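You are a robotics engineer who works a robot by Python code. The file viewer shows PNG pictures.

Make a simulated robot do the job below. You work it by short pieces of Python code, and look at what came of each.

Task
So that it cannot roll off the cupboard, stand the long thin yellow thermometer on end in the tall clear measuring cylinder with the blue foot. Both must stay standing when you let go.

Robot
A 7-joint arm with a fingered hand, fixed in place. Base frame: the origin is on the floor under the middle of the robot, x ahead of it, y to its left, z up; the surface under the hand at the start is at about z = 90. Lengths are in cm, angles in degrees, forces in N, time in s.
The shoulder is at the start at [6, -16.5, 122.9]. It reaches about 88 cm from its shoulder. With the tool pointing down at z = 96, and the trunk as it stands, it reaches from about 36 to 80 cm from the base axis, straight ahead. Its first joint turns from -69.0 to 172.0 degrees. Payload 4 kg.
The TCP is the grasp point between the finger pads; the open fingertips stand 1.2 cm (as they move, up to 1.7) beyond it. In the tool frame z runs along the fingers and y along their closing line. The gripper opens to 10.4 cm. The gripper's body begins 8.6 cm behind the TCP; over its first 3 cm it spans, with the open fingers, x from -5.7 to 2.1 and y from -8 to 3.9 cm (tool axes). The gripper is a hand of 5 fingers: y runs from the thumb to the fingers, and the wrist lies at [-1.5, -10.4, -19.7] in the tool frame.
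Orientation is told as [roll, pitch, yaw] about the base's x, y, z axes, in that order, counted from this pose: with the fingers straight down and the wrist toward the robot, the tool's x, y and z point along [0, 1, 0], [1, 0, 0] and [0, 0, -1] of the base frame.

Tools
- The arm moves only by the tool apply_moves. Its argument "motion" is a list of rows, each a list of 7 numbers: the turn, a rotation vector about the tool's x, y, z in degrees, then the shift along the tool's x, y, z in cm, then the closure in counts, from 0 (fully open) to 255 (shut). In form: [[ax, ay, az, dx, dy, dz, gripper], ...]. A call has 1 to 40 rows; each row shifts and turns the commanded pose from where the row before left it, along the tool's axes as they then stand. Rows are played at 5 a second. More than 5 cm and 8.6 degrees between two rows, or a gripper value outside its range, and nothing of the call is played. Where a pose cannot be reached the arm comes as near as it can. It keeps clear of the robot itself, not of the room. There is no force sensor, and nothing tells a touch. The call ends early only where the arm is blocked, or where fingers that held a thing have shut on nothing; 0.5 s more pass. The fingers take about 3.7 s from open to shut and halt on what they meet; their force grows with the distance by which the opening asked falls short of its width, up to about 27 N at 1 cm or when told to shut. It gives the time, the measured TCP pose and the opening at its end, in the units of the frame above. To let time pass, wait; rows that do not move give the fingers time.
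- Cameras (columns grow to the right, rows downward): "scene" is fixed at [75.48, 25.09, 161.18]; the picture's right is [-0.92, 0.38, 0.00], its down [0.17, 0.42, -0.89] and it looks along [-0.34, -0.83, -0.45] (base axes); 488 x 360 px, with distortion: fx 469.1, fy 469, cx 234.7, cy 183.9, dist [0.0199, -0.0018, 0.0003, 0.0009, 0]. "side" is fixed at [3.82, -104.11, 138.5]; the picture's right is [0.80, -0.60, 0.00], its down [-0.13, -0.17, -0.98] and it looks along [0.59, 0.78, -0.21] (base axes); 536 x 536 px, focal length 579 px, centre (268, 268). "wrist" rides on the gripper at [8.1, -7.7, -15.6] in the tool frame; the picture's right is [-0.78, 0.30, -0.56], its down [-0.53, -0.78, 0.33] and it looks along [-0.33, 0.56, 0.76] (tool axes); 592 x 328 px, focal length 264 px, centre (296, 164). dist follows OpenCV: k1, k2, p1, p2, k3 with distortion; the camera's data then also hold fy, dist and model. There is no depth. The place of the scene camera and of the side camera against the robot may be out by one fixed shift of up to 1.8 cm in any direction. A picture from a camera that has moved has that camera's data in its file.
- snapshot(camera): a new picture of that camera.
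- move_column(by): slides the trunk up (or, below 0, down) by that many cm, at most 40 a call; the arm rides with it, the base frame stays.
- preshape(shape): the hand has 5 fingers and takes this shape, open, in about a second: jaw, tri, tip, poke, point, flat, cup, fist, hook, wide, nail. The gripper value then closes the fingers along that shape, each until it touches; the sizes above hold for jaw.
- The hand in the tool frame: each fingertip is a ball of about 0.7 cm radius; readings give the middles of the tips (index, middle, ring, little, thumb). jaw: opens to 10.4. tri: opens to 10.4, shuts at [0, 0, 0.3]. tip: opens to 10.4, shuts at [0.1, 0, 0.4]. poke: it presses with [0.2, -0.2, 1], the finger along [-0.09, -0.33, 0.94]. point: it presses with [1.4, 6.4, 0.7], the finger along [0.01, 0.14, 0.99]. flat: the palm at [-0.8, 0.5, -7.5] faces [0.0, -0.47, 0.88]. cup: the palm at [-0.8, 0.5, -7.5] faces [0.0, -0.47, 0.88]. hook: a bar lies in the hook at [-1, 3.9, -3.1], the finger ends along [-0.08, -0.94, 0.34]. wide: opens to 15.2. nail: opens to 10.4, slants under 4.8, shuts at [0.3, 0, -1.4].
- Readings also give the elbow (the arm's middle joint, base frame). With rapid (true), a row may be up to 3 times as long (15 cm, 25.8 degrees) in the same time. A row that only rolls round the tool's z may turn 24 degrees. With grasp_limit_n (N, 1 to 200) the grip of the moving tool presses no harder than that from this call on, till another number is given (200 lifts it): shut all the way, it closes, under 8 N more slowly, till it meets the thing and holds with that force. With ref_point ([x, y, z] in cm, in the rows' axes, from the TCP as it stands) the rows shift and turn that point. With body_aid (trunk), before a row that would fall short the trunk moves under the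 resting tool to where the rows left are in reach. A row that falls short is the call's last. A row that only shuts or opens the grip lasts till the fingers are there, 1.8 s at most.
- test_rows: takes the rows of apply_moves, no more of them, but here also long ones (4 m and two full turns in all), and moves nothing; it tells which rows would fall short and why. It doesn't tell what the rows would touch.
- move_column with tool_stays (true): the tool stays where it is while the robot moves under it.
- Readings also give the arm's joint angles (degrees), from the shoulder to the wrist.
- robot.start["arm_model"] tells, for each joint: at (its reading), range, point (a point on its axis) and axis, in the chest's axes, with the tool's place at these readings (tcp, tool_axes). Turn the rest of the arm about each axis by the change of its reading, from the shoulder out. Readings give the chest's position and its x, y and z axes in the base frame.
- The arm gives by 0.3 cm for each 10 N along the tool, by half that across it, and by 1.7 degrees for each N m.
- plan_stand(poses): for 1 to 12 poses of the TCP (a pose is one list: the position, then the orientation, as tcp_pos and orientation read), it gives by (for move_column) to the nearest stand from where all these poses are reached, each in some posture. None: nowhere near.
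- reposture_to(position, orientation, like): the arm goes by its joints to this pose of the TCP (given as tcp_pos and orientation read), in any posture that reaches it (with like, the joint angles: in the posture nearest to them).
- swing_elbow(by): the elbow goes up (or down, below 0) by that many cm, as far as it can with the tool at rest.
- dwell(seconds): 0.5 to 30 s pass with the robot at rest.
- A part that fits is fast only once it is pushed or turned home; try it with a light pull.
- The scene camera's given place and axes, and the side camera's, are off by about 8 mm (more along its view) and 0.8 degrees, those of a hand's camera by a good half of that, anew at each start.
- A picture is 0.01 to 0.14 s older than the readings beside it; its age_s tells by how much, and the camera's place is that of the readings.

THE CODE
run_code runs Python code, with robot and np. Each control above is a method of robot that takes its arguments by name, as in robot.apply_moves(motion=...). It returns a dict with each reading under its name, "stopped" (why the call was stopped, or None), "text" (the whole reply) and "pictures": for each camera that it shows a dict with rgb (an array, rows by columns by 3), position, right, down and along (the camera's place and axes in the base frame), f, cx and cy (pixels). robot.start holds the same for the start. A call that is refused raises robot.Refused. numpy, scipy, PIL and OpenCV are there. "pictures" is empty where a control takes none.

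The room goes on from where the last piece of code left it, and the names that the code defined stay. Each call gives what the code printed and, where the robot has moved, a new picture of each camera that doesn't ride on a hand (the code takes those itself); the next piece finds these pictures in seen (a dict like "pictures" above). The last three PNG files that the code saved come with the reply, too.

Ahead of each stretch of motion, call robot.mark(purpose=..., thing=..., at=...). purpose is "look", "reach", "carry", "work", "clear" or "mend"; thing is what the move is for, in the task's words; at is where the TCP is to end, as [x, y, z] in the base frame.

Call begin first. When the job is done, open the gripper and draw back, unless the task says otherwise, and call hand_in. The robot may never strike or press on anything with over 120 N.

Request:
begin()

```text
The code runs in /workdir/runs/start0.
time: 0.0
tcp_pos: [50.32, -13.25, 140.75]
orientation: [0.1, -0.1, -0.1]
finger_gap: 10.39
shape: jaw
fingertips: [[0.64, 5.86, 0.36], [-1.08, 5.9, 0.37], [-2.78, 5.91, 0.03], [-4.23, 5.71, -1.93], [0.03, -5.93, 0.14]]
joint angles: [123.0, 37.2, -66.5, 87.2, -94.7, 110.7, -131.6]
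elbow: [29.53, -35.52, 138.94]
trunk travel left (down, up): [-72.4, 18.6]
chest position: [0.42, -0.33, 122.89]
chest axes: [[1.0, 0.0, -0.0024], [0.0, 1.0, 0.0025], [0.0024, -0.0025, 1.0]]
at 0 s; pictures: scene, side
```

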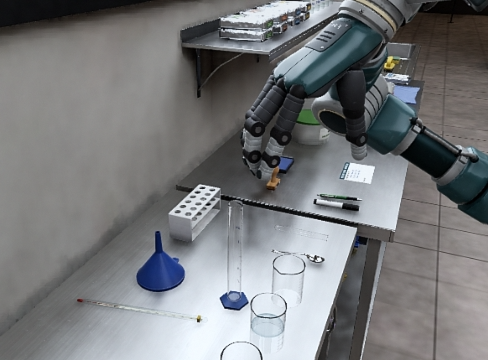

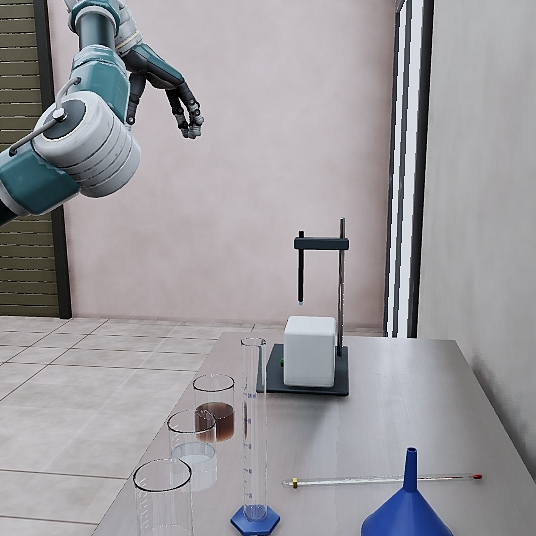

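```python
from PIL import Image
import cv2
print(robot.start.keys())
print(robot.start['text'])
print(robot.start['arm_model'])
P={}
for c in ['scene','side','wrist']:
    r=robot.snapshot(camera=c)
    p=r['pictures'][c]; P[c]=p
    print(c,{k:v for k,v in p.items() if k!='rgb'})
    im=Image.fromarray(p['rgb']); im=im.resize((im.width*2,im.height*2),Image.LANCZOS) if c!='scene' else im.resize((im.width*3,im.height*3),Image.LANCZOS)
    im.save(c+'.png')
```

```text
dict_keys(['stopped', 'text', 'time', 'tcp_pos', 'orientation', 'finger_gap', 'shape', 'fingertips', 'joint angles', 'elbow', 'trunk travel left (down, up)', 'chest position', 'chest axes', 'pictures', 'arm_model'])
time: 0.0
tcp_pos: [50.32, -13.25, 140.75]
orientation: [0.1, -0.1, -0.1]
finger_gap: 10.39
shape: jaw
fingertips: [[0.64, 5.86, 0.36], [-1.08, 5.9, 0.37], [-2.78, 5.91, 0.03], [-4.23, 5.71, -1.93], [0.03, -5.93, 0.14]]
joint angles: [123.0, 37.2, -66.5, 87.2, -94.7, 110.7, -131.6]
elbow: [29.53, -35.52, 138.94]
trunk travel left (down, up): [-72.4, 18.6]
chest position: [0.42, -0.33, 122.89]
chest axes: [[1.0, 0.0, -0.0024], [0.0, 1.0, 0.0025], [0.0024, -0.0025, 1.0]]
{'at': [122.95, 37.17, -66.54, 87.16, -94.67, 110.75, -131.56], 'range': [[-66.0, 170.0], [-23.0, 147.0], [-147.0, 147.0], [2.0, 144.0], [-164.0, 164.0], [-115.0, 115.0], [-172.0, 172.0]], 'point': [[5.7, -9.2, 0.03], [5.7, -16.2, 0.05], [12.51, -22.35, 4.5], [28.89, -35.24, 16.16], [33.07, -29.33, 23.67], [39.15, -14.06, 37.93], [42.48, -14.07, 33.55]], 'axis': [[0.0, -1.0, 0.0025], [0.546, -0.0021, -0.8378], [0.6676, -0.6031, 0.4365], [-0.7024, -0.3157, 0.638], [0.2797, 0.7018, 0.6552], [-0.5951, 0.6622, -0.4552], [0.6054, -0.003, -0.7959]], 'slides': [False, False, False, False, False, False, False], 'tcp': [49.69, -12.63, 18.25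], 'tool_axes': [[0.0006, 1.0, -0.0033], [1.0, -0.0006, 0.0045], [0.0045, -0.0033, -1.0]]}
scene {'position': array([ 75.48,  25.09, 161.18]), 'right': array([-0.9241,  0.3821,  0.    ]), 'down': array([ 0.172 ,  0.4159, -0.893 ]), 'along': array([-0.3412, -0.8253, -0.45  ]), 'f': 469.1, 'cx': 234.7, 'cy': 183.9, 'fy': 469.0, 'dist': array([ 0.0199, -0.0018,  0.0003,  0.0009,  0.    ]), 'model': 'radial', 'age_s': 0.029}
side {'position': array([   3.82, -104.11,  138.5 ]), 'right': array([ 0.7966, -0.6045,  0.    ]), 'down': array([-0.1286, -0.1695, -0.9771]), 'along': array([ 0.5907,  0.7783, -0.2127]), 'f': 579.1, 'cx': 268.0, 'cy': 268.0, 'age_s': 0.048}
wrist {'position': array([ 42.68,  -5.14, 156.41]), 'right': array([ 0.2964, -0.7766,  0.5559]), 'down': array([-0.7773, -0.5345, -0.3321]), 'along': array([ 0.5551, -0.3336, -0.762 ]), 'f': 264.5, 'cx': 296.0, 'cy': 164.0, 'age_s': 0.024}
at 0 s; pictures: scene.png, side.png, wrist.png
```

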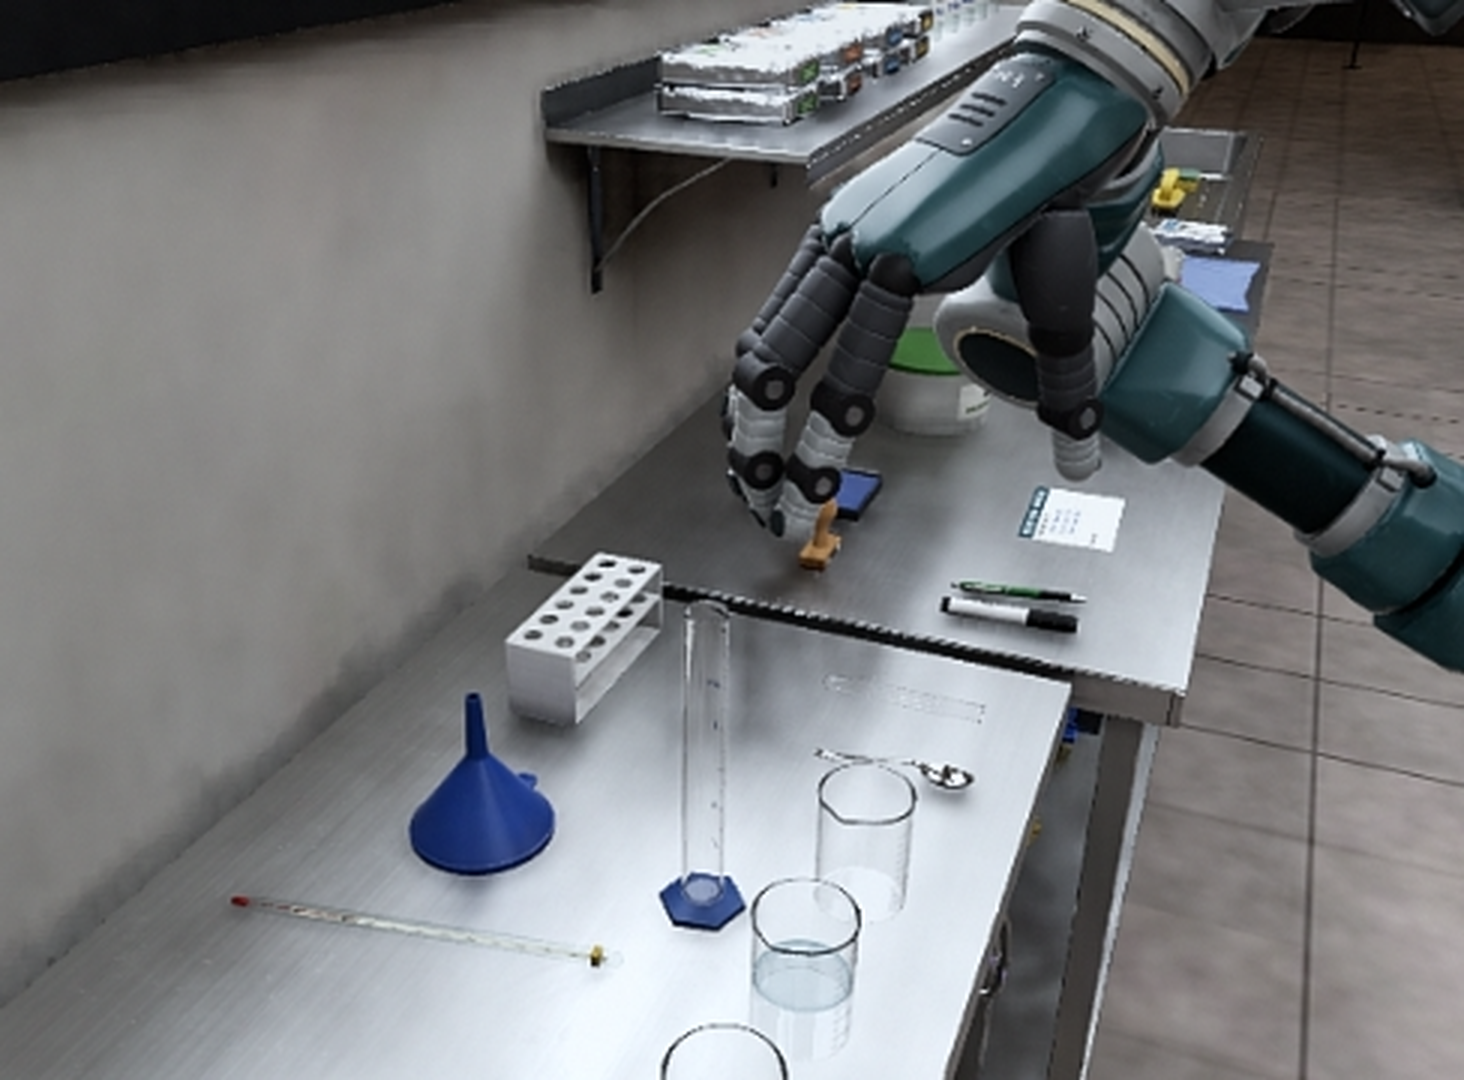

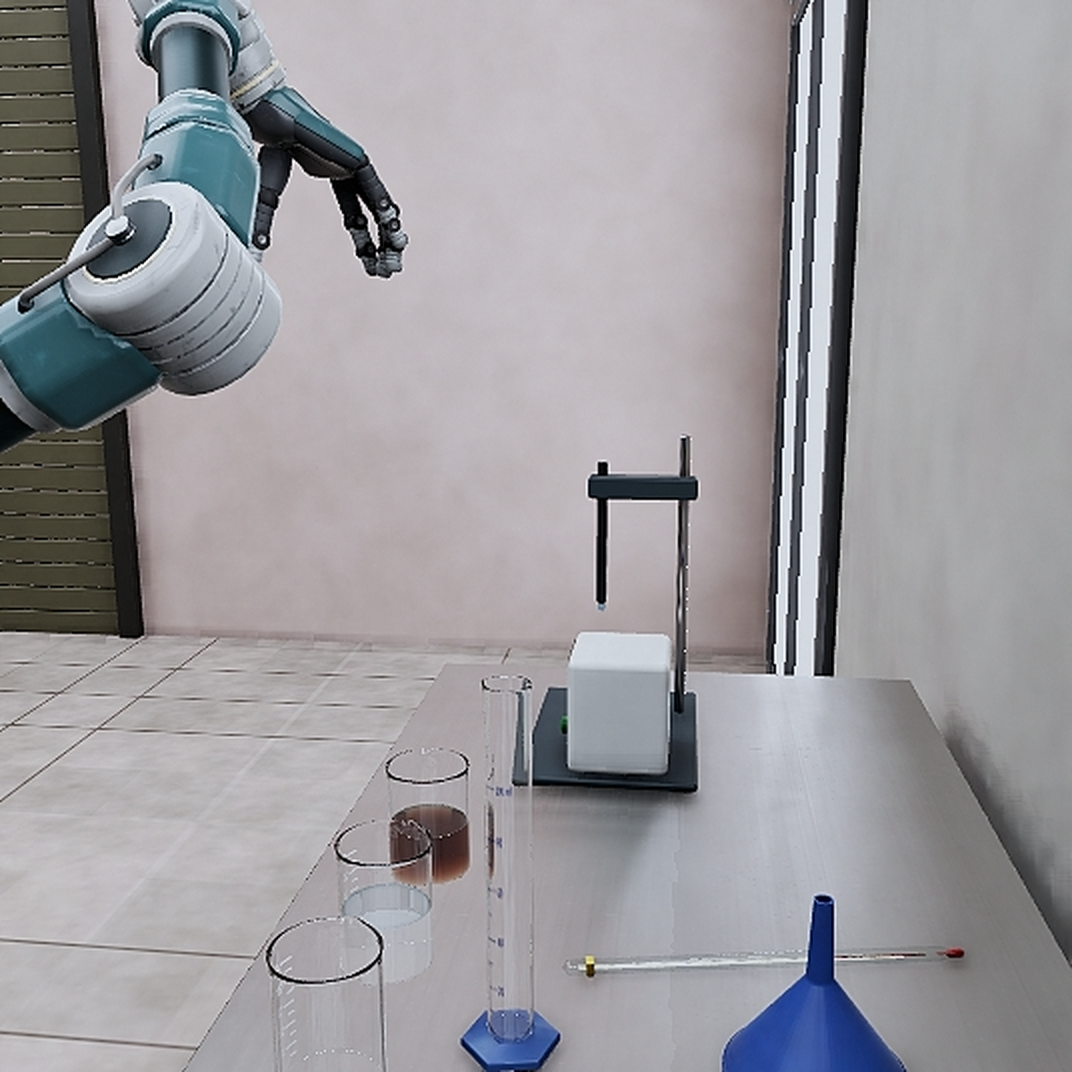

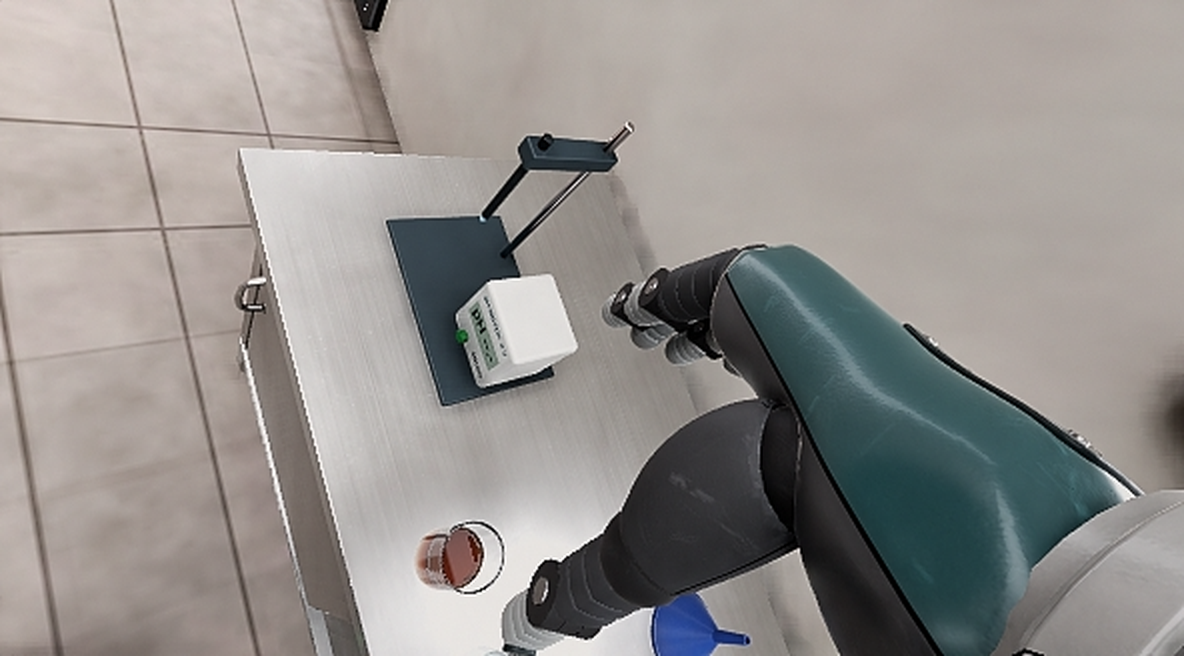

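```python
def crop(p,box,s,name,grid=True):
    x0,y0,x1,y1=box
    rgb=p['rgb'] if isinstance(p,dict) else p
    im=Image.fromarray(np.clip(rgb,0,255).astype(np.uint8)[y0:y1,x0:x1]).resize(((x1-x0)*s,(y1-y0)*s),Image.BICUBIC)
    a=np.array(im)
    if grid:
        for x in range((x0+9)//10*10,x1,10):
            X=int((x-x0+0.5)*s); cv2.line(a,(X,0),(X,8),(255,0,0),1); cv2.putText(a,str(x),(X-12,20),0,0.35,(255,0,0),1)
        for y in range((y0+9)//10*10,y1,10):
            Y=int((y-y0+0.5)*s); cv2.line(a,(0,Y),(8,Y),(255,0,0),1); cv2.putText(a,str(y),(10,Y+4),0,0.35,(255,0,0),1)
    Image.fromarray(a).save(name)
crop(P['scene'],(65,280,215,335),9,'a.png')
crop(P['side'],(275,455,495,505),6,'b.png')
crop(P['scene'],(205,190,270,320),8,'c.png')
```

```text
at 0 s; pictures: a.png, b.png, c.png
```

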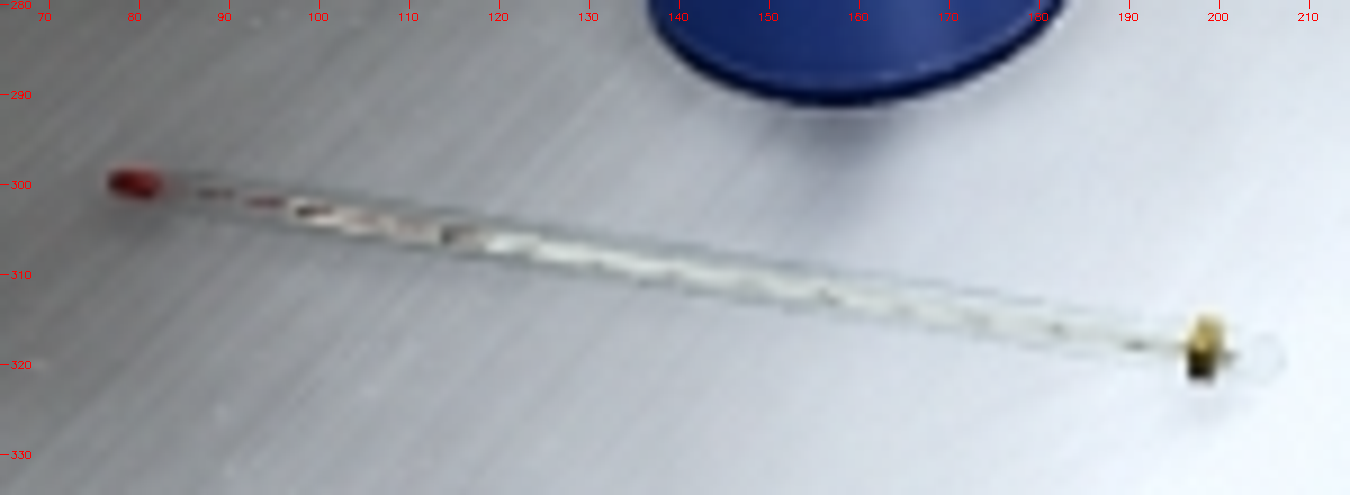

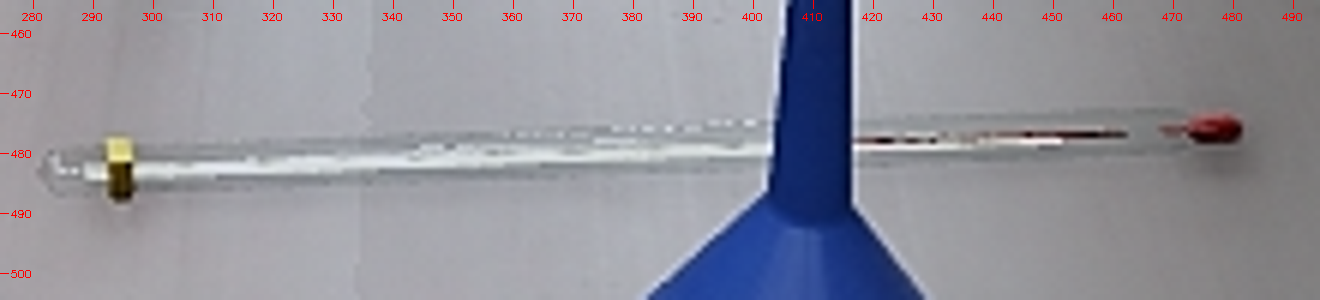

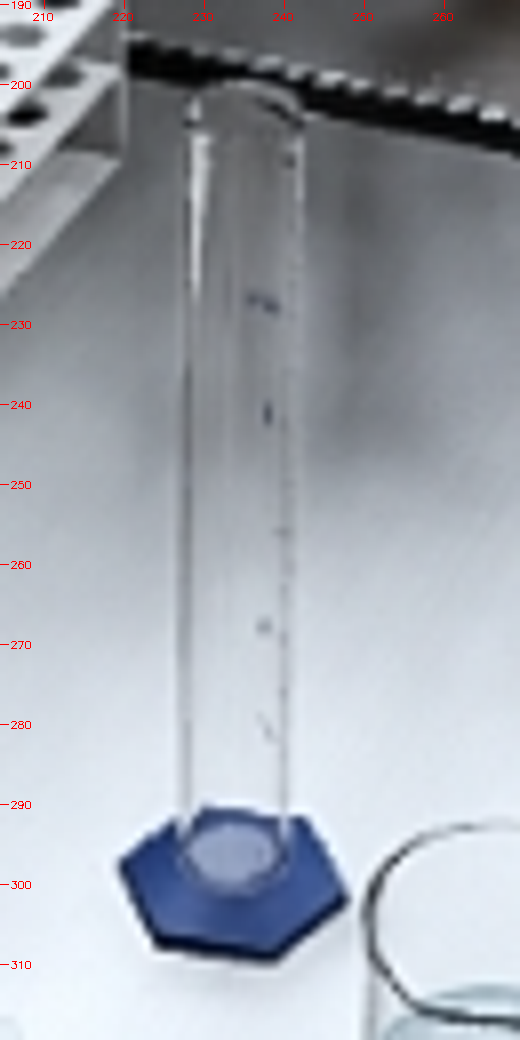

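```python
crop(P['side'],(220,325,290,385),12,'a2.png')
crop(P['side'],(220,485,310,536),12,'b2.png')
crop(P['wrist'],(180,230,400,328),6,'c2.png')
```

```text
at 0 s; pictures: a2.png, b2.png, c2.png
```

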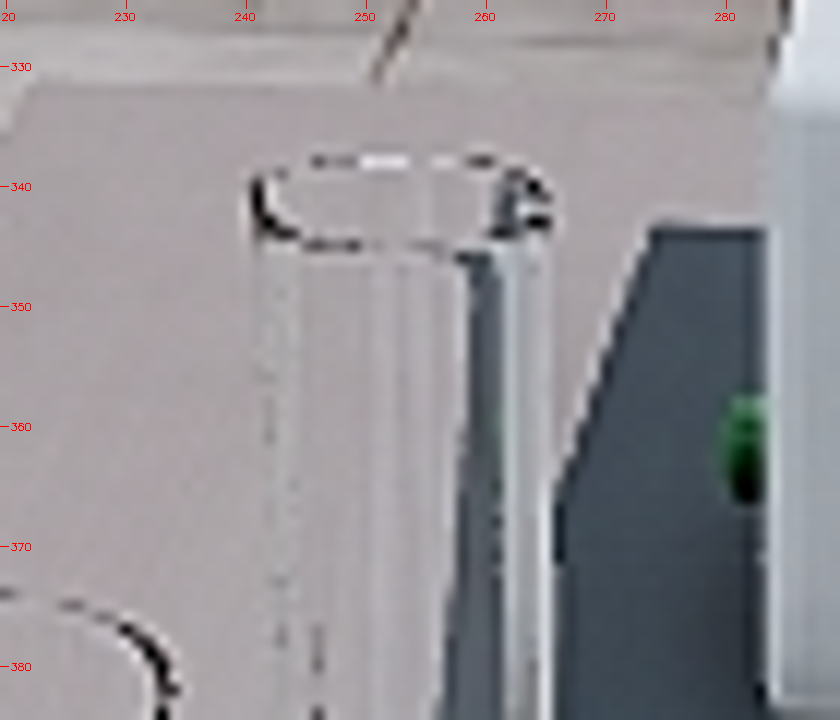

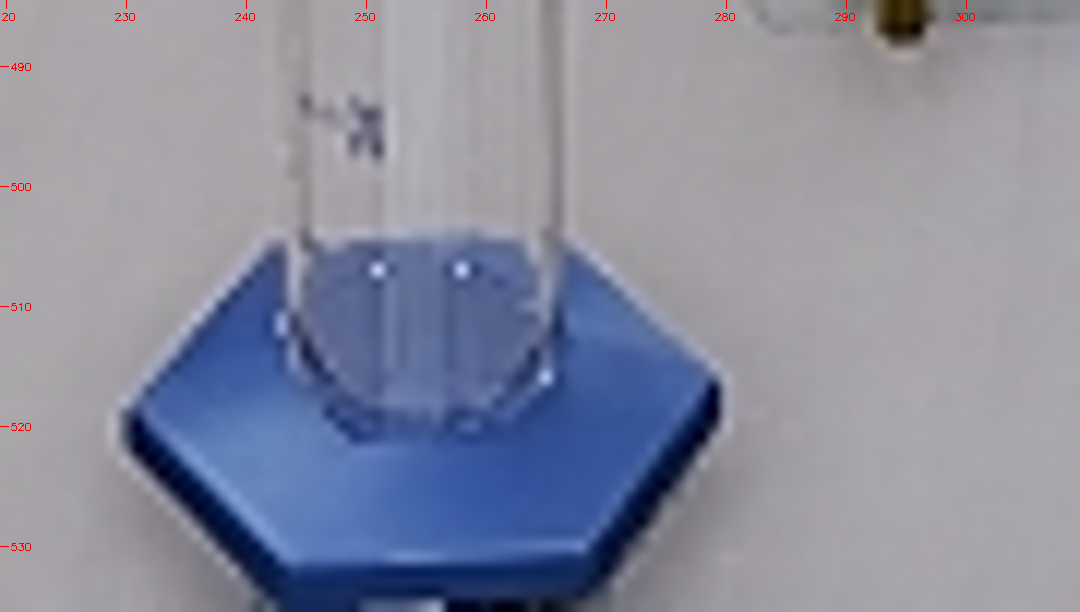

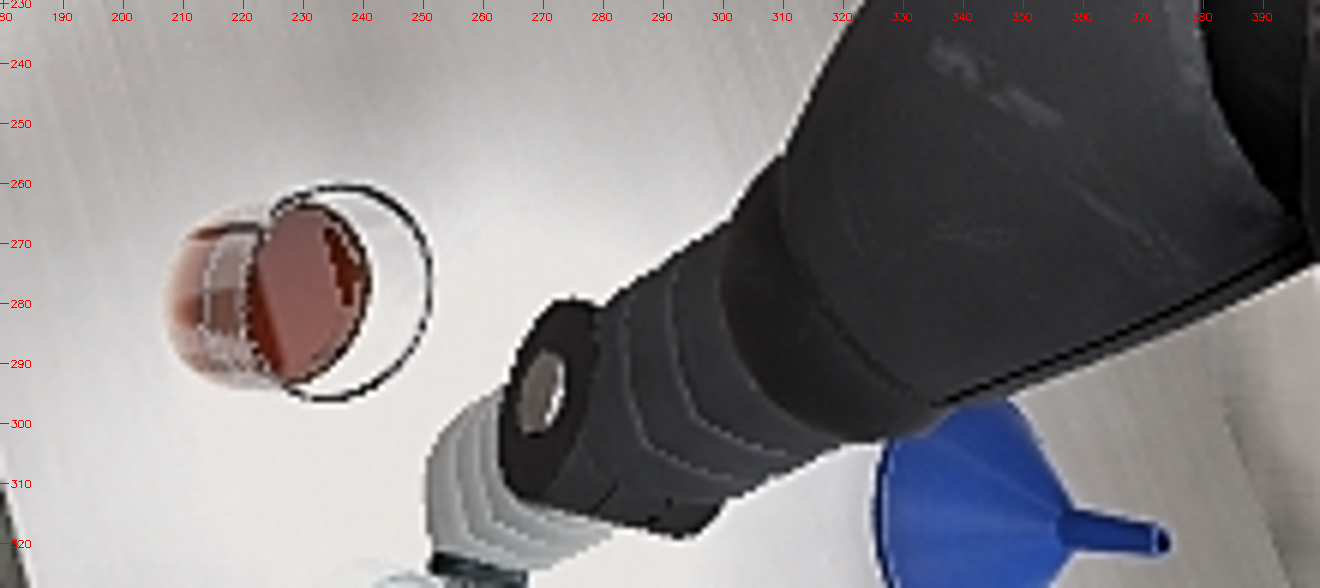

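```python
from scipy.spatial.transform import Rotation as Rot
def ray(p,u,v):
    if 'dist' in p:
        K=np.array([[p['f'],0,p['cx']],[0,p['fy'],p['cy']],[0,0,1.]])
        x,y=cv2.undistortPoints(np.array([[[u,v]]],float),K,p['dist'])[0,0]
    else:
        x,y=(u-p['cx'])/p['f'],(v-p['cy'])/p['f']
    d=p['along']+x*p['right']+y*p['down']
    return np.array(p['position'],float),d/np.linalg.norm(d)
def proj(p,X):
    X=np.array(X,float)-p['position']
    c=np.stack([X@p['right'],X@p['down'],X@p['along']],-1)
    x,y=c[...,0]/c[...,2],c[...,1]/c[...,2]
    if 'dist' in p:
        k1,k2,p1,p2,k3=p['dist']; r2=x*x+y*y; k=1+k1*r2+k2*r2*r2
        x,y=x*k+2*p1*x*y+p2*(r2+2*x*x), y*k+p1*(r2+2*y*y)+2*p2*x*y
    return np.stack([p['cx']+p['f']*x,p['cy']+p.get('fy',p['f'])*y],-1)
def tri(obs):
    A=np.zeros((3,3));b=np.zeros(3);R=[ray(*o) for o in obs]
    for o,d in R:
        M=np.eye(3)-np.outer(d,d);A+=M;b+=M@o
    X=np.linalg.solve(A,b)
    return X,[np.linalg.norm(np.cross(X-o,d)) for o,d in R]
def onz(p,u,v,z):
    o,d=ray(p,u,v);return o+d*(z-o[2])/d[2]
np.set_printoptions(precision=2,suppress=True,linewidth=160)
pts={'bulb':((79.5,300),(477.2,476)),'collar':((198.4,318.2),(294.5,482.7)),'end':((207.3,319.5),(281,483)),
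'cyltop':((235,203.8),(253,341.5)),'foot':((233.6,299.3),(254.6,517.7)),'funneltip':((157.3,231.5),(411,449.3)),
'b1':((288.7,264),(162,474.5)),'b2':((268.2,304.6),(191,421.5))}
for k,(a,b) in pts.items():
    X,e=tri([(P['scene'],*a),(P['side'],*b)])
    print(k,X,np.array(e),onz(P['scene'],*a,90.5),onz(P['side'],*b,90.5))
print(tri([(P['scene'],157.3,231.5),(P['wrist'],373,319.5)]),tri([(P['side'],411,449.3),(P['wrist'],373,319.5)]))
print(tri([(P['side'],213.5,383),(P['wrist'],235.5,278.3)]))
```

```text
bulb [ 75.38 -62.17  91.2 ] [1.12 1.12] [ 76.14 -64.4   90.5 ] [ 74.7  -61.61  90.5 ]
collar [ 52.78 -47.44  90.97] [0.98 0.98] [ 53.37 -48.67  90.5 ] [ 52.2  -46.69  90.5 ]
end [ 51.16 -46.38  90.98] [0.98 0.98] [ 51.75 -47.58  90.5 ] [ 50.6  -45.57  90.5 ]
cyltop [ 43.33 -50.4  115.11] [0.84 0.84] [ 27.02 -91.88  90.5 ] [82.76  6.01 90.5 ]
foot [ 43.57 -50.37  90.86] [0.93 0.93] [ 44.15 -51.36  90.5 ] [ 42.95 -49.66  90.5 ]
funneltip [ 56.46 -64.61 103.02] [1.05 1.05] [ 53.08 -85.54  90.5 ] [ 72.97 -50.8   90.5 ]
b1 [ 32.08 -47.18  99.66] [0.76 0.76] [ 26.42 -58.28  90.5 ] [ 37.95 -33.24  90.5 ]
b2 [ 41.82 -37.23  99.52] [0.84 0.84] [ 37.73 -46.82  90.5 ] [ 49.68 -21.3   90.5 ]
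(array([ 56.17, -67.35, 101.03]), [np.float64(1.0401930558041612), np.float64(1.0401930558041546)]) (array([ 55.25, -64.34, 102.66]), [np.float64(0.13234073517998507), np.float64(0.13234073517998637)])
(array([ 51.13, -26.62,  99.17]), [np.float64(0.06801601418263181), np.float64(0.06801601418265321)])
at 0 s; pictures: none, as the robot has not moved
```

```python
from scipy.optimize import least_squares
AM=robot.start['arm_model']
q0=np.array(AM['at']);JP=np.array(AM['point']);JA=np.array(AM['axis']);JA/=np.linalg.norm(JA,axis=1)[:,None];RG=np.array(AM['range'])
T0=np.array(AM['tcp']);RT0=np.array(AM['tool_axes']).T
CH=np.array(robot.start['chest position']);CA=np.array(robot.start['chest axes']).T
RB=np.array([[0,1,0],[1,0,0],[0,0,-1.]]).T
def ori2R(o): return Rot.from_euler('xyz',o,degrees=True).as_matrix()@RB
def R2ori(R): return Rot.from_matrix(R@RB.T).as_euler('xyz',degrees=True)
def fk(q,dz=0):
    R=np.eye(3);t=np.zeros(3);pts=[]
    for i in range(7):
        pts.append(R@JP[i]+t)
        Ri=Rot.from_rotvec(JA[i]*np.radians(q[i]-q0[i])).as_matrix()
        t=t+R@(JP[i]-Ri@JP[i]);R=R@Ri
    c=CH+[0,0,dz]
    return CA@(R@T0+t)+c,CA@R@RT0,np.array(pts)@CA.T+c
print(fk(q0))
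def ik(p,R,qs,dz=0,w=0.0):
    def f(q):
        a,b,_=fk(q,dz)
        return np.r_[a-p,Rot.from_matrix(b@R.T).as_rotvec()*30,w*(q-qs)]
    s=least_squares(f,np.clip(qs,RG[:,0]+.1,RG[:,1]-.1),bounds=(RG[:,0],RG[:,1]),max_nfev=100)
    return s.x,np.linalg.norm(s.fun[:6])
rng=np.random.default_rng(0)
def allik(p,R,dz=0,n=14):
    out=[]
    for i in range(n):
        q,e=ik(p,R,rng.uniform(RG[:,0],RG[:,1]) if i else q0,dz)
        if e<0.1: out.append(q)
    return out
for yaw in (-123,57):
  for dz in (0,12):
    print('yaw',yaw,dz)
    for q in allik(np.array([54.5,-48.5,91.3]),ori2R([0,0,yaw]),dz):
        a=fk(q,dz)[2];print(q.round(),a[3],a[5],a[6])
```

```text
(array([ 50.15, -13.01, 140.99]), array([[ 0.,  1.,  0.],
       [ 1., -0., -0.],
       [-0.,  0., -1.]]), array([[  6.12,  -9.53, 122.88],
       [  6.12, -16.53, 122.89],
       [ 12.94, -22.69, 127.3 ],
       [ 29.35, -35.61, 138.89],
       [ 33.55, -29.72, 146.41],
       [ 39.66, -14.48, 160.69],
       [ 42.98, -14.48, 156.3 ]]))
yaw -123 0
[  78.   53.  -91.   62. -119.  103.  -47.] [ 27.86 -42.31 118.12] [ 58.94 -38.93 111.03] [ 57.14 -41.7  106.63]
[ 103.   44. -143.   62.  -86.   83.  -43.] [ 31.16 -39.24 127.03] [ 58.94 -38.93 111.03] [ 57.14 -41.7  106.63]
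[ 99.   1. 132.  62.  15.  55. -83.] [ 39.92 -18.36 126.63] [ 58.93 -38.92 111.03] [ 57.14 -41.7  106.63]
[ 57.   0.  49.  62. -77. -94.  74.] [ 35.24 -18.12 105.28] [ 58.94 -38.92 111.02] [ 57.14 -41.7  106.63]
[  69.   -7.   75.   62. -101.  -79.   74.] [ 38.11 -14.56 111.37] [ 58.94 -38.92 111.02] [ 57.14 -41.7  106.63]
[  56.   47.  -48.   62. -148.  114.  -59.] [ 26.92 -40.48 110.49] [ 58.94 -38.92 111.03] [ 57.14 -41.7  106.63]
[ 56.   1.  48.  62. -76. -95.  74.] [ 35.09 -18.35 105.06] [ 58.94 -38.92 111.02] [ 57.14 -41.7  106.63]
[ 90.  -5. 114.  62.  39.  60. -94.] [ 40.15 -15.38 122.01] [ 58.93 -38.92 111.02] [ 57.14 -41.7  106.63]
[  68.   52.  -73.   62.   51. -108.  129.] [ 27.3  -42.05 115.13] [ 58.94 -38.92 111.02] [ 57.14 -41.7  106.63]
[  93.   50. -119.   62.   78.  -93.  136.] [ 29.32 -41.46 123.01] [ 58.94 -38.92 111.02] [ 57.14 -41.7  106.63]
[  97.   -1.  129.   62. -161.  -56.   95.] [ 40.02 -17.78 125.95] [ 58.94 -38.92 111.02] [ 57.14 -41.7  106.63]
yaw -123 12
[  65.   44.  -89.   47. -121.   90.  -47.] [ 29.63 -38.65 124.03] [ 58.94 -38.93 111.03] [ 57.14 -41.7  106.63]
[ 79.   2. 123.  47.  31.  57. -81.] [ 39.15 -19.52 127.16] [ 58.93 -38.92 111.03] [ 57.14 -41.7  106.63]
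[  73.   43. -109.   47.   73.  -84.  135.] [ 31.05 -38.29 126.82] [ 58.94 -38.92 111.02] [ 57.14 -41.7  106.63]
[ 53.   2.  58.  47. 101.  82. -93.] [ 33.87 -19.41 115.34] [ 58.93 -38.92 111.02] [ 57.14 -41.7  106.63]
[ 74.  -0. 111.  47.  45.  60. -86.] [ 38.66 -18.39 125.  ] [ 58.93 -38.92 111.03] [ 57.14 -41.7  106.63]
[  69.   -1.   98.   47. -120.  -64.   90.] [ 37.83 -17.71 122.51] [ 58.94 -38.92 111.02] [ 57.14 -41.7  106.63]
[  81.    4.  129.   47. -156.  -55.  102.] [ 39.3  -20.27 128.17] [ 58.94 -38.92 111.02] [ 57.14 -41.7  106.63]
yaw 57 0
[  47.   33.   31.   49. -144.  108.   90.] [ 27.58 -36.03 105.01] [ 50.06 -58.08 111.02] [ 51.86 -55.3  106.63]
[ 44.  55. -20.  49. -91.  88. 101.] [ 21.23 -44.11 109.8 ] [ 50.06 -58.08 111.02] [ 51.86 -55.3  106.63]
[ 55.  63. -51.  49. -69.  77.  99.] [ 20.46 -46.2  114.27] [ 50.06 -58.08 111.02] [ 51.86 -55.3  106.63]
[102.  32. 146.  49.  67.  76.  52.] [ 34.09 -35.47 127.21] [ 50.06 -58.08 111.02] [ 51.86 -55.3  106.63]
[  92.   64. -123.   49.  152.  -64.  -93.] [ 22.46 -46.41 122.41] [ 50.07 -58.08 111.02] [ 51.86 -55.3  106.63]
yaw 57 12
[ 74.  31. 134.  28.  97.  80.  54.] [ 33.14 -35.05 125.56] [ 50.06 -58.08 111.02] [ 51.86 -55.3  106.63]
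[ 69.  28. 114.  28. 120.  86.  56.] [ 33.12 -33.87 123.46] [ 50.06 -58.08 111.02] [ 51.86 -55.3  106.63]
[ 52.  51. -56.  28. 116. -72. -98.] [ 24.47 -42.07 121.81] [ 50.07 -58.08 111.02] [ 51.86 -55.3  106.63]
[ 71.  29. 124.  28. 109.  83.  55.] [ 33.22 -34.38 124.54] [ 50.06 -58.08 111.02] [ 51.86 -55.3  106.63]
[ 62.  53. -93.  28. -34.  67.  77.] [ 25.5  -42.58 124.62] [ 50.06 -58.08 111.02] [ 51.86 -55.3  106.63]
[ 63.  53. -96.  28. -32.  66.  76.] [ 25.62 -42.57 124.82] [ 50.06 -58.08 111.02] [ 51.86 -55.3  106.63]
at 0 s; pictures: none, as the robot has not moved
```

```python
def Rins(psi):
    z=np.array([np.cos(np.radians(psi)),np.sin(np.radians(psi)),0]);x=np.array([0,0,-1.]);return np.stack([x,np.cross(z,x),z],1)
def row(p0,R0,p1,R1,g):
    return [float(v) for v in np.r_[Rot.from_matrix(R0.T@R1).as_rotvec(degrees=True),R0.T@(np.array(p1)-np.array(p0)),g]]
p_s=np.array(robot.start['tcp_pos']);R_s=ori2R(robot.start['orientation'])
pg=np.array([54.5,-48.5,91.3]);Rg=ori2R([0,0,-123])
for psi in (-170,-150,-130,-110):
    W=[(p_s,R_s),(pg+[2,0,12],Rg),(pg,Rg),(pg+[0,0,4],Rg),(np.array([56,-48,128]),Rins(psi)),(np.array([43.4,-50.4,144]),Rins(psi)),(np.array([43.4,-50.4,117.5]),Rins(psi))]
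    rows=[row(*W[i],*W[i+1],0) for i in range(len(W)-1)]
    r=robot.test_rows(motion=rows)
    print(psi,r['text'])
print(r.keys())
for psi in (-150,-130,-110):
  for z in (144,117.5):
    print('psi',psi,z)
    for q in allik(np.array([43.4,-50.4,z]),Rins(psi),0,n=10):
        a=fk(q,0)[2]
        if q[5]>0: print(q.round(),a[3],a[5])
```

```text
-170 would fall short: row 4, 5, 6 (row 4: joint 3, 6 at its end (1 is at the shoulder); short by 19.9 cm and 59.0 degrees; another posture of the arm reaches the last pose; with body_aid the robot looks for a place from which the rows are in reach)
fingertips at the last pose, as now bent (base frame): [[44.0, -56.1, 117.1], [44.0, -56.2, 118.8], [44.4, -56.2, 120.5], [46.2, -55.6, 122.0], [42.1, -44.6, 117.7]]
-150 would fall short: row 5, 6 (row 5: joint 3, 6 at its end (1 is at the shoulder); short by 18.9 cm and 0.0 degrees; another posture of the arm reaches the last pose; with body_aid the robot looks for a place from which the rows are in reach)
fingertips at the last pose, as now bent (base frame): [[46.0, -55.5, 117.1], [45.9, -55.7, 118.8], [46.3, -55.5, 120.5], [47.8, -54.3, 122.0], [40.2, -45.4, 117.7]]
-130 would fall short: row 5, 6 (row 5: joint 3, 6, 7 at its end (1 is at the shoulder); short by 5.7 cm and 0.0 degrees; another posture of the arm reaches the last pose; with body_aid the robot looks for a place from which the rows are in reach)
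fingertips at the last pose, as now bent (base frame): [[47.6, -54.3, 117.1], [47.6, -54.5, 118.8], [47.9, -54.1, 120.5], [48.9, -52.6, 122.0], [38.7, -46.7, 117.7]]
-110 would fall short: row 5, 6 (row 5: joint 3, 7 at its end (1 is at the shoulder); short by 8.4 cm and 1.0 degrees; another posture of the arm reaches the last pose; with body_aid the robot looks for a place from which the rows are in reach)
fingertips at the last pose, as now bent (base frame): [[48.7, -52.6, 117.1], [48.7, -52.7, 118.8], [48.9, -52.4, 120.5], [49.3, -50.5, 122.0], [37.7, -48.5, 117.7]]
dict_keys(['stopped', 'text', 'would fall short', 'fingertips at the last pose, as now bent (base frame)', 'pictures'])
psi -150 144
[ 93. -11.  51.  71.  34.  64. 136.] [ 39.66 -11.45 125.92] [ 55.25 -31.49 145.5 ]
[ 79.  21.  -3.  71.  91.  98. 119.] [ 37.72 -28.57 118.81] [ 55.25 -31.49 145.49]
[ 83.  35. -26.  71. 112. 112. 122.] [ 34.57 -35.18 121.27] [ 55.25 -31.49 145.49]
[ 86.  -3.  34.  71.  53.  72. 128.] [ 40.16 -15.6  122.09] [ 55.25 -31.49 145.49]
psi -150 117.5
[ 46.   4.  21.  85.  77.  86. 142.] [ 31.71 -19.77 100.65] [ 55.25 -31.49 119.  ]
psi -130 144
[ 81.  45. -32.  91. 137. 115. 121.] [ 30.95 -39.74 120.79] [ 48.06 -28.57 145.49]
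[ 73.  20.  -0.  91. 107.  91. 106.] [ 37.22 -28.16 115.32] [ 48.06 -28.57 145.49]
psi -130 117.5
[ -44.  142.   11.  104. -123.  109. -131.] [ 26.4  -36.94 141.1 ] [ 48.07 -28.57 119.  ]
[ 117.  -23.  132.  104.  -68.   43. -125.] [ 35.17  -4.84 136.27] [ 48.07 -28.57 119.  ]
[ 36.   3.  18. 104.  96.  75. 129.] [ 27.37 -19.14  96.4 ] [ 48.06 -28.57 119.  ]
psi -110 144
[ -19.  121.   41.  107. -149.  108.  172.] [ 13.48 -44.98 140.09] [ 40.32 -28.29 145.5 ]
[ 71.  13.  10. 107. 123.  84.  89.] [ 37.93 -24.57 113.74] [ 40.32 -28.29 145.49]
psi -110 117.5
[ 30.  -3.  25. 120. 117.  60. 111.] [ 24.55 -15.33  94.27] [ 40.32 -28.29 118.99]
at 0 s; pictures: scene, side
```

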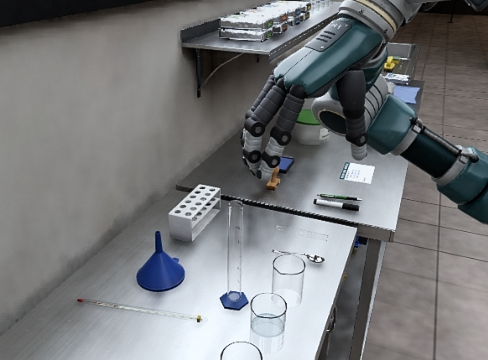

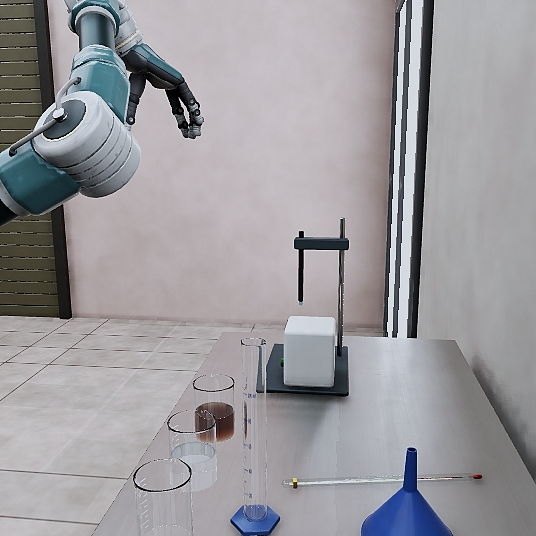

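```python
def track(path,q,dz=0,verbose=False):
    out=[]
    for p,R in path:
        q,e=ik(p,R,q,dz,w=0.003);out.append((q,e))
    return out
def interp(p0,R0,p1,R1,n):
    rv=Rot.from_matrix(R0.T@R1).as_rotvec()
    return [(p0+(p1-p0)*t,R0@Rot.from_rotvec(rv*t).as_matrix()) for t in np.linspace(0,1,n+1)[1:]]
def ikq3(p,R,qs,q3,dz):
    def f(x):
        q=np.r_[x[:2],q3,x[2:]]
        a,b,_=fk(q,dz)
        return np.r_[a-p,Rot.from_matrix(b@R.T).as_rotvec()*30]
    s=least_squares(f,np.delete(qs,2),max_nfev=60)
    return np.r_[s.x[:2],q3,s.x[2:]],np.linalg.norm(s.fun)
for psi in (-150,-135,-120,-105,-90,-75):
  for z in (144,117.5):
    print('psi',psi,z)
    qs=np.array([90,70,-110,100,-130,90,-150.])
    for q3 in (-60,-90,-115,-140):
        q,e=ikq3(np.array([43.4,-50.4,z]),Rins(psi),qs,q3,18)
        a=fk(q,18)[2];m=np.minimum(q-RG[:,0],RG[:,1]-q)
        print('   ',q.round(),round(e,2),a[3],'margin',m.min().round())
```

```text
psi -150 144
    [  75.   55.  -60.   84. -209.  136. -205.] 0.0 [ 26.8  -43.24 136.55] margin -45.0
    [  95.   58.  -90.   84. -183.  140. -187.] 0.0 [ 25.93 -44.17 142.75] margin -25.0
    [ 112.   56. -115.   84. -161.  138. -172.] 0.0 [ 25.64 -43.54 147.91] margin -23.0
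    [ 127.   49. -140.   84. -138.  132. -157.] 0.0 [ 25.82 -41.16 153.74] margin -17.0
psi -150 117.5
    [  49.   47.  -60.   72. -195.  132. -166.] 0.0 [ 25.13 -40.29 125.58] margin -31.0
    [  66.   50.  -90.   72. -168.  132. -149.] 0.0 [ 27.4  -41.38 131.41] margin -17.0
    [  80.   48. -115.   72. -146.  128. -137.] 0.0 [ 29.7  -40.63 136.06] margin -13.0
    [  93.   41. -140.   72. -125.  120. -127.] 0.0 [ 32.56 -38.   140.69] margin -5.0
psi -135 144
    [  73.   61.  -60.   99. -201.  131. -202.] 0.0 [ 23.78 -45.34 136.66] margin -37.0
    [  96.   64.  -90.   99. -181.  134. -187.] 0.0 [ 22.94 -46.09 142.66] margin -19.0
    [ 115.   62. -115.   99. -165.  132. -174.] 0.0 [ 22.56 -45.59 147.62] margin -17.0
    [ 132.   55. -140.   99. -146.  127. -160.] 0.0 [ 22.52 -43.51 153.65] margin -12.0
psi -135 117.5
    [  43.   53.  -60.   87. -198.  126. -167.] 0.0 [ 21.75 -42.73 125.74] margin -34.0
    [  63.   56.  -90.   87. -175.  128. -151.] 0.0 [ 24.45 -43.74 131.74] margin -13.0
    [  80.   54. -115.   87. -157.  125. -138.] 0.0 [ 27.03 -43.05 136.51] margin -10.0
    [  95.   47. -140.   87. -138.  119. -126.] 0.0 [ 30.34 -40.46 141.65] margin -4.0
psi -120 144
    [  72.   68.  -60.  112. -191.  124. -198.] 0.0 [ 19.96 -47.46 137.44] margin -27.0
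    [  97.   71.  -90.  112. -179.  125. -186.] 0.0 [ 19.2  -47.93 142.47] margin -15.0
    [ 118.   69. -115.  112. -169.  124. -177.] 0.0 [ 18.8  -47.62 146.61] margin -9.0
    [ 137.   63. -140.  112. -156.  121. -165.] 0.0 [ 18.57 -46.2  152.05] margin -6.0
psi -120 117.5
    [  37.   60.  -60.  100. -200.  119. -166.] 0.0 [ 18.18 -45.1  126.8 ] margin -36.0
    [  60.   63.  -90.  100. -184.  121. -152.] 0.0 [ 21.09 -45.89 132.29] margin -20.0
    [  79.   61. -115.  100. -171.  121. -141.] 0.0 [ 23.75 -45.36 136.64] margin -7.0
    [  96.   54. -140.  100. -155.  117. -128.] 0.0 [ 27.31 -43.18 141.68] margin -2.0
psi -105 144
    [  71.   78.  -60.  124. -182.  113. -193.] 0.0 [ 14.86 -49.39 138.93] margin -21.0
    [  98.   79.  -90.  124. -177.  112. -186.] 0.0 [ 14.35 -49.56 142.06] margin -14.0
    [ 121.   78. -115.  124. -173.  112. -181.] 0.0 [ 14.02 -49.45 144.62] margin -9.0
    [ 143.   74. -140.  124. -167.  111. -174.] 0.0 [ 13.71 -48.9  148.27] margin -3.0
psi -105 117.5
    [  31.   68.  -60.  111. -202.  108. -162.] 0.0 [ 14.42 -47.38 129.08] margin -38.0
    [  56.   70.  -90.  111. -193.  111. -153.] 0.0 [ 17.17 -47.86 133.4 ] margin -29.0
    [  77.   69. -115.  111. -185.  113. -144.] 0.0 [ 19.6  -47.54 136.8 ] margin -21.0
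    [  96.   63. -140.  111. -174.  113. -133.] 0.0 [ 23.01 -46.1  141.04] margin -10.0
psi -90 144
    [  70.   90.  -60.  132. -174.   95. -187.] 0.0 [  8.13 -50.53 141.21] margin -15.0
    [ 100.   90.  -90.  132. -174.   95. -187.] 0.0 [  8.13 -50.53 141.23] margin -15.0
    [ 125.   90. -115.  132. -174.   95. -187.] 0.0 [  8.13 -50.53 141.25] margin -15.0
    [ 150.   90. -140.  132. -174.   95. -187.] 0.0 [  8.12 -50.53 141.28] margin -15.0
psi -90 117.5
    [  24.   77.  -60.  118. -207.   96. -156.] 0.0 [ 10.81 -49.29 132.84] margin -43.0
    [  51.   79.  -90.  118. -203.   98. -150.] 0.0 [ 12.82 -49.47 135.42] margin -39.0
    [  73.   78. -115.  118. -199.  100. -146.] 0.0 [ 14.54 -49.35 137.45] margin -35.0
    [  94.   74. -140.  118. -194.  102. -139.] 0.0 [ 17.09 -48.77 140.19] margin -30.0
psi -75 144
    [  67.  104.  -60.  136. -170.   71. -181.] 0.0 [  0.35 -49.91 144.41] margin -9.0
    [ 102.  102.  -90.  136. -170.   73. -190.] 0.0 [  1.08 -50.2  139.83] margin -18.0
    [ 131.  104. -115.  136. -170.   74. -197.] 0.0 [  1.98 -50.01 136.22] margin -25.0
    [ 163.  111. -140.  136. -171.   76. -210.] 0.0 [  4.31 -48.73 129.93] margin -38.0
psi -75 117.5
    [  16.   87.  -60.  122. -215.   82. -145.] 0.0 [  8.05 -50.4  137.83] margin -51.0
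    [  45.   87.  -90.  122. -214.   83. -144.] 0.0 [  8.62 -50.41 138.42] margin -50.0
    [  70.   87. -115.  122. -213.   84. -143.] 0.0 [  9.08 -50.4  138.88] margin -49.0
    [  94.   86. -140.  122. -213.   85. -142.] 0.0 [  9.8  -50.36 139.58] margin -49.0
at 0 s; pictures: none, as the robot has not moved
```

```python
def RV(ax,ang): return Rot.from_rotvec(np.radians(np.atleast_1d(ang))[:,None]*ax).as_matrix()
def lineX(ids):
    A=np.zeros((3,3));b=np.zeros(3)
    for i in ids:
        M=np.eye(3)-np.outer(JA[i],JA[i]);A+=M;b+=M@JP[i]
    return np.linalg.solve(A,b)
S0=lineX([0,1,2]);W0=lineX([4,5,6]);E0=JP[3]
wt=RT0.T@(W0-T0);print(S0,W0,wt)
q4s=np.linspace(2,144,600);Ws=np.einsum('nij,j->ni',RV(JA[3],q4s-q0[3]),W0-E0)+E0;Ds=np.linalg.norm(Ws-S0,axis=1);print(Ds[[0,100,300,599]])
def ang(ax,u,v):
    u=u-(u@ax)[...,None]*ax;v=v-(v@ax)[...,None]*ax
    return np.degrees(np.arctan2(np.cross(u,v)@ax,(u*v).sum(-1)))
def dec(R,a1,a2,a3,sg):
    # R=R1 R2 R3
    v=R@a3;c12=a1@a2
    al=(c12*(a2@a3)-v@a1)/(c12**2-1);be=(c12*(v@a1)-a2@a3)/(c12**2-1)
    cr=np.cross(a1,a2);g=sg*np.sqrt(np.clip((1-al**2-be**2-2*al*be*c12)/(cr@cr),0,None))
    z=al[:,None]*a1+be[:,None]*a2+g[:,None]*cr
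    t2=ang(a2,np.broadcast_to(a3,z.shape),z);t1=ang(a1,z,v)
    R3=np.swapaxes(RV(a1,t1)@RV(a2,t2),1,2)@R
    t3=ang(a3,np.broadcast_to(a2,z.shape),R3@a2)
    return np.stack([t1,t2,t3],1)
SW=np.arange(-180,180,5.)
def aik(p,R,dz,s1,s2,sw=SW):
    # swivel: 0 elbow down, 90 elbow to the right, 180 up
    pc=CA.T@(p-CH-[0,0,dz]);Rc=CA.T@R;W=pc+Rc@wt;D=np.linalg.norm(W-S0)
    if D>Ds.max() or D<Ds.min(): return None,None
    q4=np.interp(D,Ds[::-1],q4s[::-1]);R4=RV(JA[3],q4-q0[3])[0];Wr=R4@(W0-E0)+E0
    u0=(Wr-S0)/np.linalg.norm(Wr-S0);e0=E0-S0;e0=e0-(e0@u0)*u0;e0/=np.linalg.norm(e0);F0=np.stack([u0,e0,np.cross(u0,e0)],1)
    u=(W-S0)/D;dn=np.array([0,0,-1.]);dn=dn-(dn@u)*u;dn/=np.linalg.norm(dn);rt=np.cross(dn,u)
    e=np.cos(np.radians(sw))[:,None]*dn+np.sin(np.radians(sw))[:,None]*rt
    F=np.stack([np.broadcast_to(u,e.shape),e,np.cross(u,e)],2);Rs=F@F0.T
    a=dec(Rs,JA[0],JA[1],JA[2],s1);Rw=np.swapaxes(Rs@R4,1,2)@Rc@RT0.T;b=dec(Rw,JA[4],JA[5],JA[6],s2)
    q=np.c_[a+q0[:3],np.full(len(sw),q4),b+q0[4:]];q=(q+180)%360-180
    El=(Rs@(E0-S0)+S0)@CA.T+CH+[0,0,dz]
    return q,El
def marg(q): return np.minimum(q-RG[:,0],RG[:,1]-q).min(-1)
a,b,_=fk(q0)
for s1 in(1,-1):
  for s2 in (1,-1):
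    q,El=aik(a,b,0,s1,s2);i=np.abs(q-q0).sum(1).argmin();print(s1,s2,SW[i],q[i],El[i])
```

```text
[  5.7  -16.2    0.05] [ 39.15 -14.06  37.93] [ -1.5  -10.45 -19.72]
[66.06 65.23 55.4  24.27]
1 1 -70.0 [ 123.02  -42.01   66.65   87.16  -85.72 -110.34  -43.77] [ 27.91   4.86 137.98]
1 -1 75.0 [ 123.46   37.34  -67.34   87.16  -94.19  110.29 -131.52] [ 29.18 -35.69 139.05]
-1 1 -105.0 [ -25.61 -138.19  -65.73   87.16 -110.3   -85.96  -40.32] [ 18.34   4.78 146.47]
-1 -1 115.0 [ -23.39  143.88   62.21   87.16  -65.95   82.63 -136.34] [ 18.28 -35.14 148.68]
at 0 s; pictures: none, as the robot has not moved
```

```python
def Rins_a(psi,a): return Rins(psi)@Rot.from_euler('y',a,degrees=True).as_matrix()
print(Rins_a(-90,30))
for a in (0,15,30,45):
    print('tilt',a,' rows: z-dz; cols psi',list(range(-170,21,15)))
    for h in (100,110,120,130,140,150,160,170,180):
        s=''
        for psi in range(-170,21,15):
            q,El=aik(np.array([43.4,-50.4,h]),Rins_a(psi,a),0,1,-1)
            if q is None: s+='      --  ';continue
            m=marg(q);m[q[:,4]>0]=-99;i=m.argmax();s+='%4d@%-4d '%(m[i],SW[i])
        print(h,s)
```

```text
[[-0.    1.    0.  ]
 [ 0.5   0.   -0.87]
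 [-0.87  0.   -0.5 ]]
tilt 0  rows: z-dz; cols psi [-170, -155, -140, -125, -110, -95, -80, -65, -50, -35, -20, -5, 10]
100   22@-120   14@-125    9@-130    5@-130    4@-130    5@-125   10@-120   19@0      25@10     32@15     43@25     44@45     36@75   
110   18@-125   12@-130    8@-135    4@-135    4@-135    6@-135    7@-125   11@-25    15@-40    23@-20    34@10     45@40     36@60   
120   14@-135   12@-135    7@-140    5@-140    3@-140    5@-145   -6@-160    3@0      11@-50    20@-15    31@5      44@40     37@55   
130    9@-145   11@-140    7@-140    4@-145    3@-145    6@-150   -2@75      9@40     14@-25    22@-5     33@10     45@40     36@50   
140    9@-85     5@-90     8@-145    5@-145    5@-150    6@85     11@70     18@40     22@5      29@5      40@20     44@35     34@45   
150   18@-80    12@-85     2@-115    1@115     8@100    11@80     18@65     31@50     35@30     42@25     47@30     42@35     27@35   
160       --    16@-140   13@-130   10@115    12@95     14@80     21@60     29@40     36@30     37@20     35@20     30@20     18@30   
170       --        --        --    19@-140   14@95     15@75     19@55     27@30     29@15     28@5      24@-5         --        --  
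180       --        --        --        --        --        --    15@45     16@15     10@-15        --        --        --        --  
tilt 15  rows: z-dz; cols psi [-170, -155, -140, -125, -110, -95, -80, -65, -50, -35, -20, -5, 10]
100   19@-120   13@-130    8@-130    5@-135    4@-130    7@-130    3@-110   11@-20    21@-10    29@-5     40@25     42@45     37@70   
110   18@-125   11@-135    7@-135    4@-140    5@-140    7@-140   -9@-175    4@10     15@-35    23@-5     33@20     42@45     34@60   
120   17@-130   11@-135    8@-140    4@-140    5@-145    6@-150    0@75      9@25     14@-15    22@5      33@20     42@45     32@55   
130   12@-140   13@-140    7@-145    5@-145    5@-150    7@-155   13@65     15@25     19@10     27@15     37@30     38@45     29@50   
140    3@-155    5@-150    6@-150    6@-150    5@-150    9@75     19@65     26@45     30@35     37@35     40@35     35@40     24@45   
150       --    12@-100    7@-120    4@-135    5@95     13@80     17@60     24@45     30@35     34@30     33@30     26@30     16@40   
160       --        --    19@-120   14@-145   11@95     14@75     17@60     21@40     25@30     25@20     22@20     16@20         --  
170       --        --        --        --    17@85     17@65     20@45     20@25     20@10     18@-5         --        --        --  
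180       --        --        --        --        --        --        --        --        --        --        --        --        --  
tilt 30  rows: z-dz; cols psi [-170, -155, -140, -125, -110, -95, -80, -65, -50, -35, -20, -5, 10]
100   18@-125   13@-130    9@-135   10@115     7@-135    2@-145  -12@90      9@25     22@-10    30@10     40@35     40@55     35@70   
110   17@-130   12@-135    8@-140    8@-140   11@100     4@90      2@65     13@25     18@0      26@15     36@35     37@50     31@65   
120   18@-135   13@-140    8@-140    8@-145    9@95      4@-160   13@55     15@20     20@20     28@25     38@45     35@50     27@60   
130   16@-140   13@-140   10@-145    7@-150    7@-150    4@60     15@55     23@45     28@40     35@40     38@45     29@45     21@55   
140    7@-150    6@-150    5@-155    4@110     5@-150    5@70     16@60     24@50     31@45     32@40     30@40     22@40     14@50   
150       --     5@-110   10@-120    9@-140    7@-145   10@75     15@60     18@45     21@35     22@30     20@30     14@35      5@70   
160       --        --        --    18@-135   11@-140   12@75     14@55     16@40     17@30     16@25     12@25         --        --  
170       --        --        --        --        --        --     0@-160       --        --        --        --        --        --  
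180       --        --        --        --        --        --        --        --        --        --        --        --        --  
tilt 45  rows: z-dz; cols psi [-170, -155, -140, -125, -110, -95, -80, -65, -50, -35, -20, -5, 10]
100   17@-130   12@-130   12@110    18@105    12@100     7@95      7@55     22@40     27@15     34@35     42@50     37@60     33@80   
110   17@-135   12@-140   11@-140   11@100    19@90      7@80     16@45     20@25     25@30     33@40     37@55     34@60     26@70   
120   16@-140   13@-140   11@-145    9@-150   12@85      4@45     14@45     24@45     29@45     36@50     32@50     27@55     19@65   
130   19@-140   15@-145   10@-150    5@100     8@-155    0@50     11@50     23@50     30@50     29@50     28@50     19@50     12@60   
140   13@-150    8@-155    4@-160    7@-140    4@-155    3@60     12@55     19@50     22@45     20@40     17@45     13@50      6@70   
150       --     0@125     6@-130   13@-140    4@-155    8@70     12@60     14@50     15@40     15@40     11@45      6@70         --  
160       --        --        --    17@-150   12@90     12@70     12@55     13@45     11@40         --        --        --        --  
170       --        --        --        --        --        --        --        --        --        --        --        --        --  
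180       --        --        --        --        --        --        --        --        --        --        --        --        --
at 0 s; pictures: none, as the robot has not moved
```

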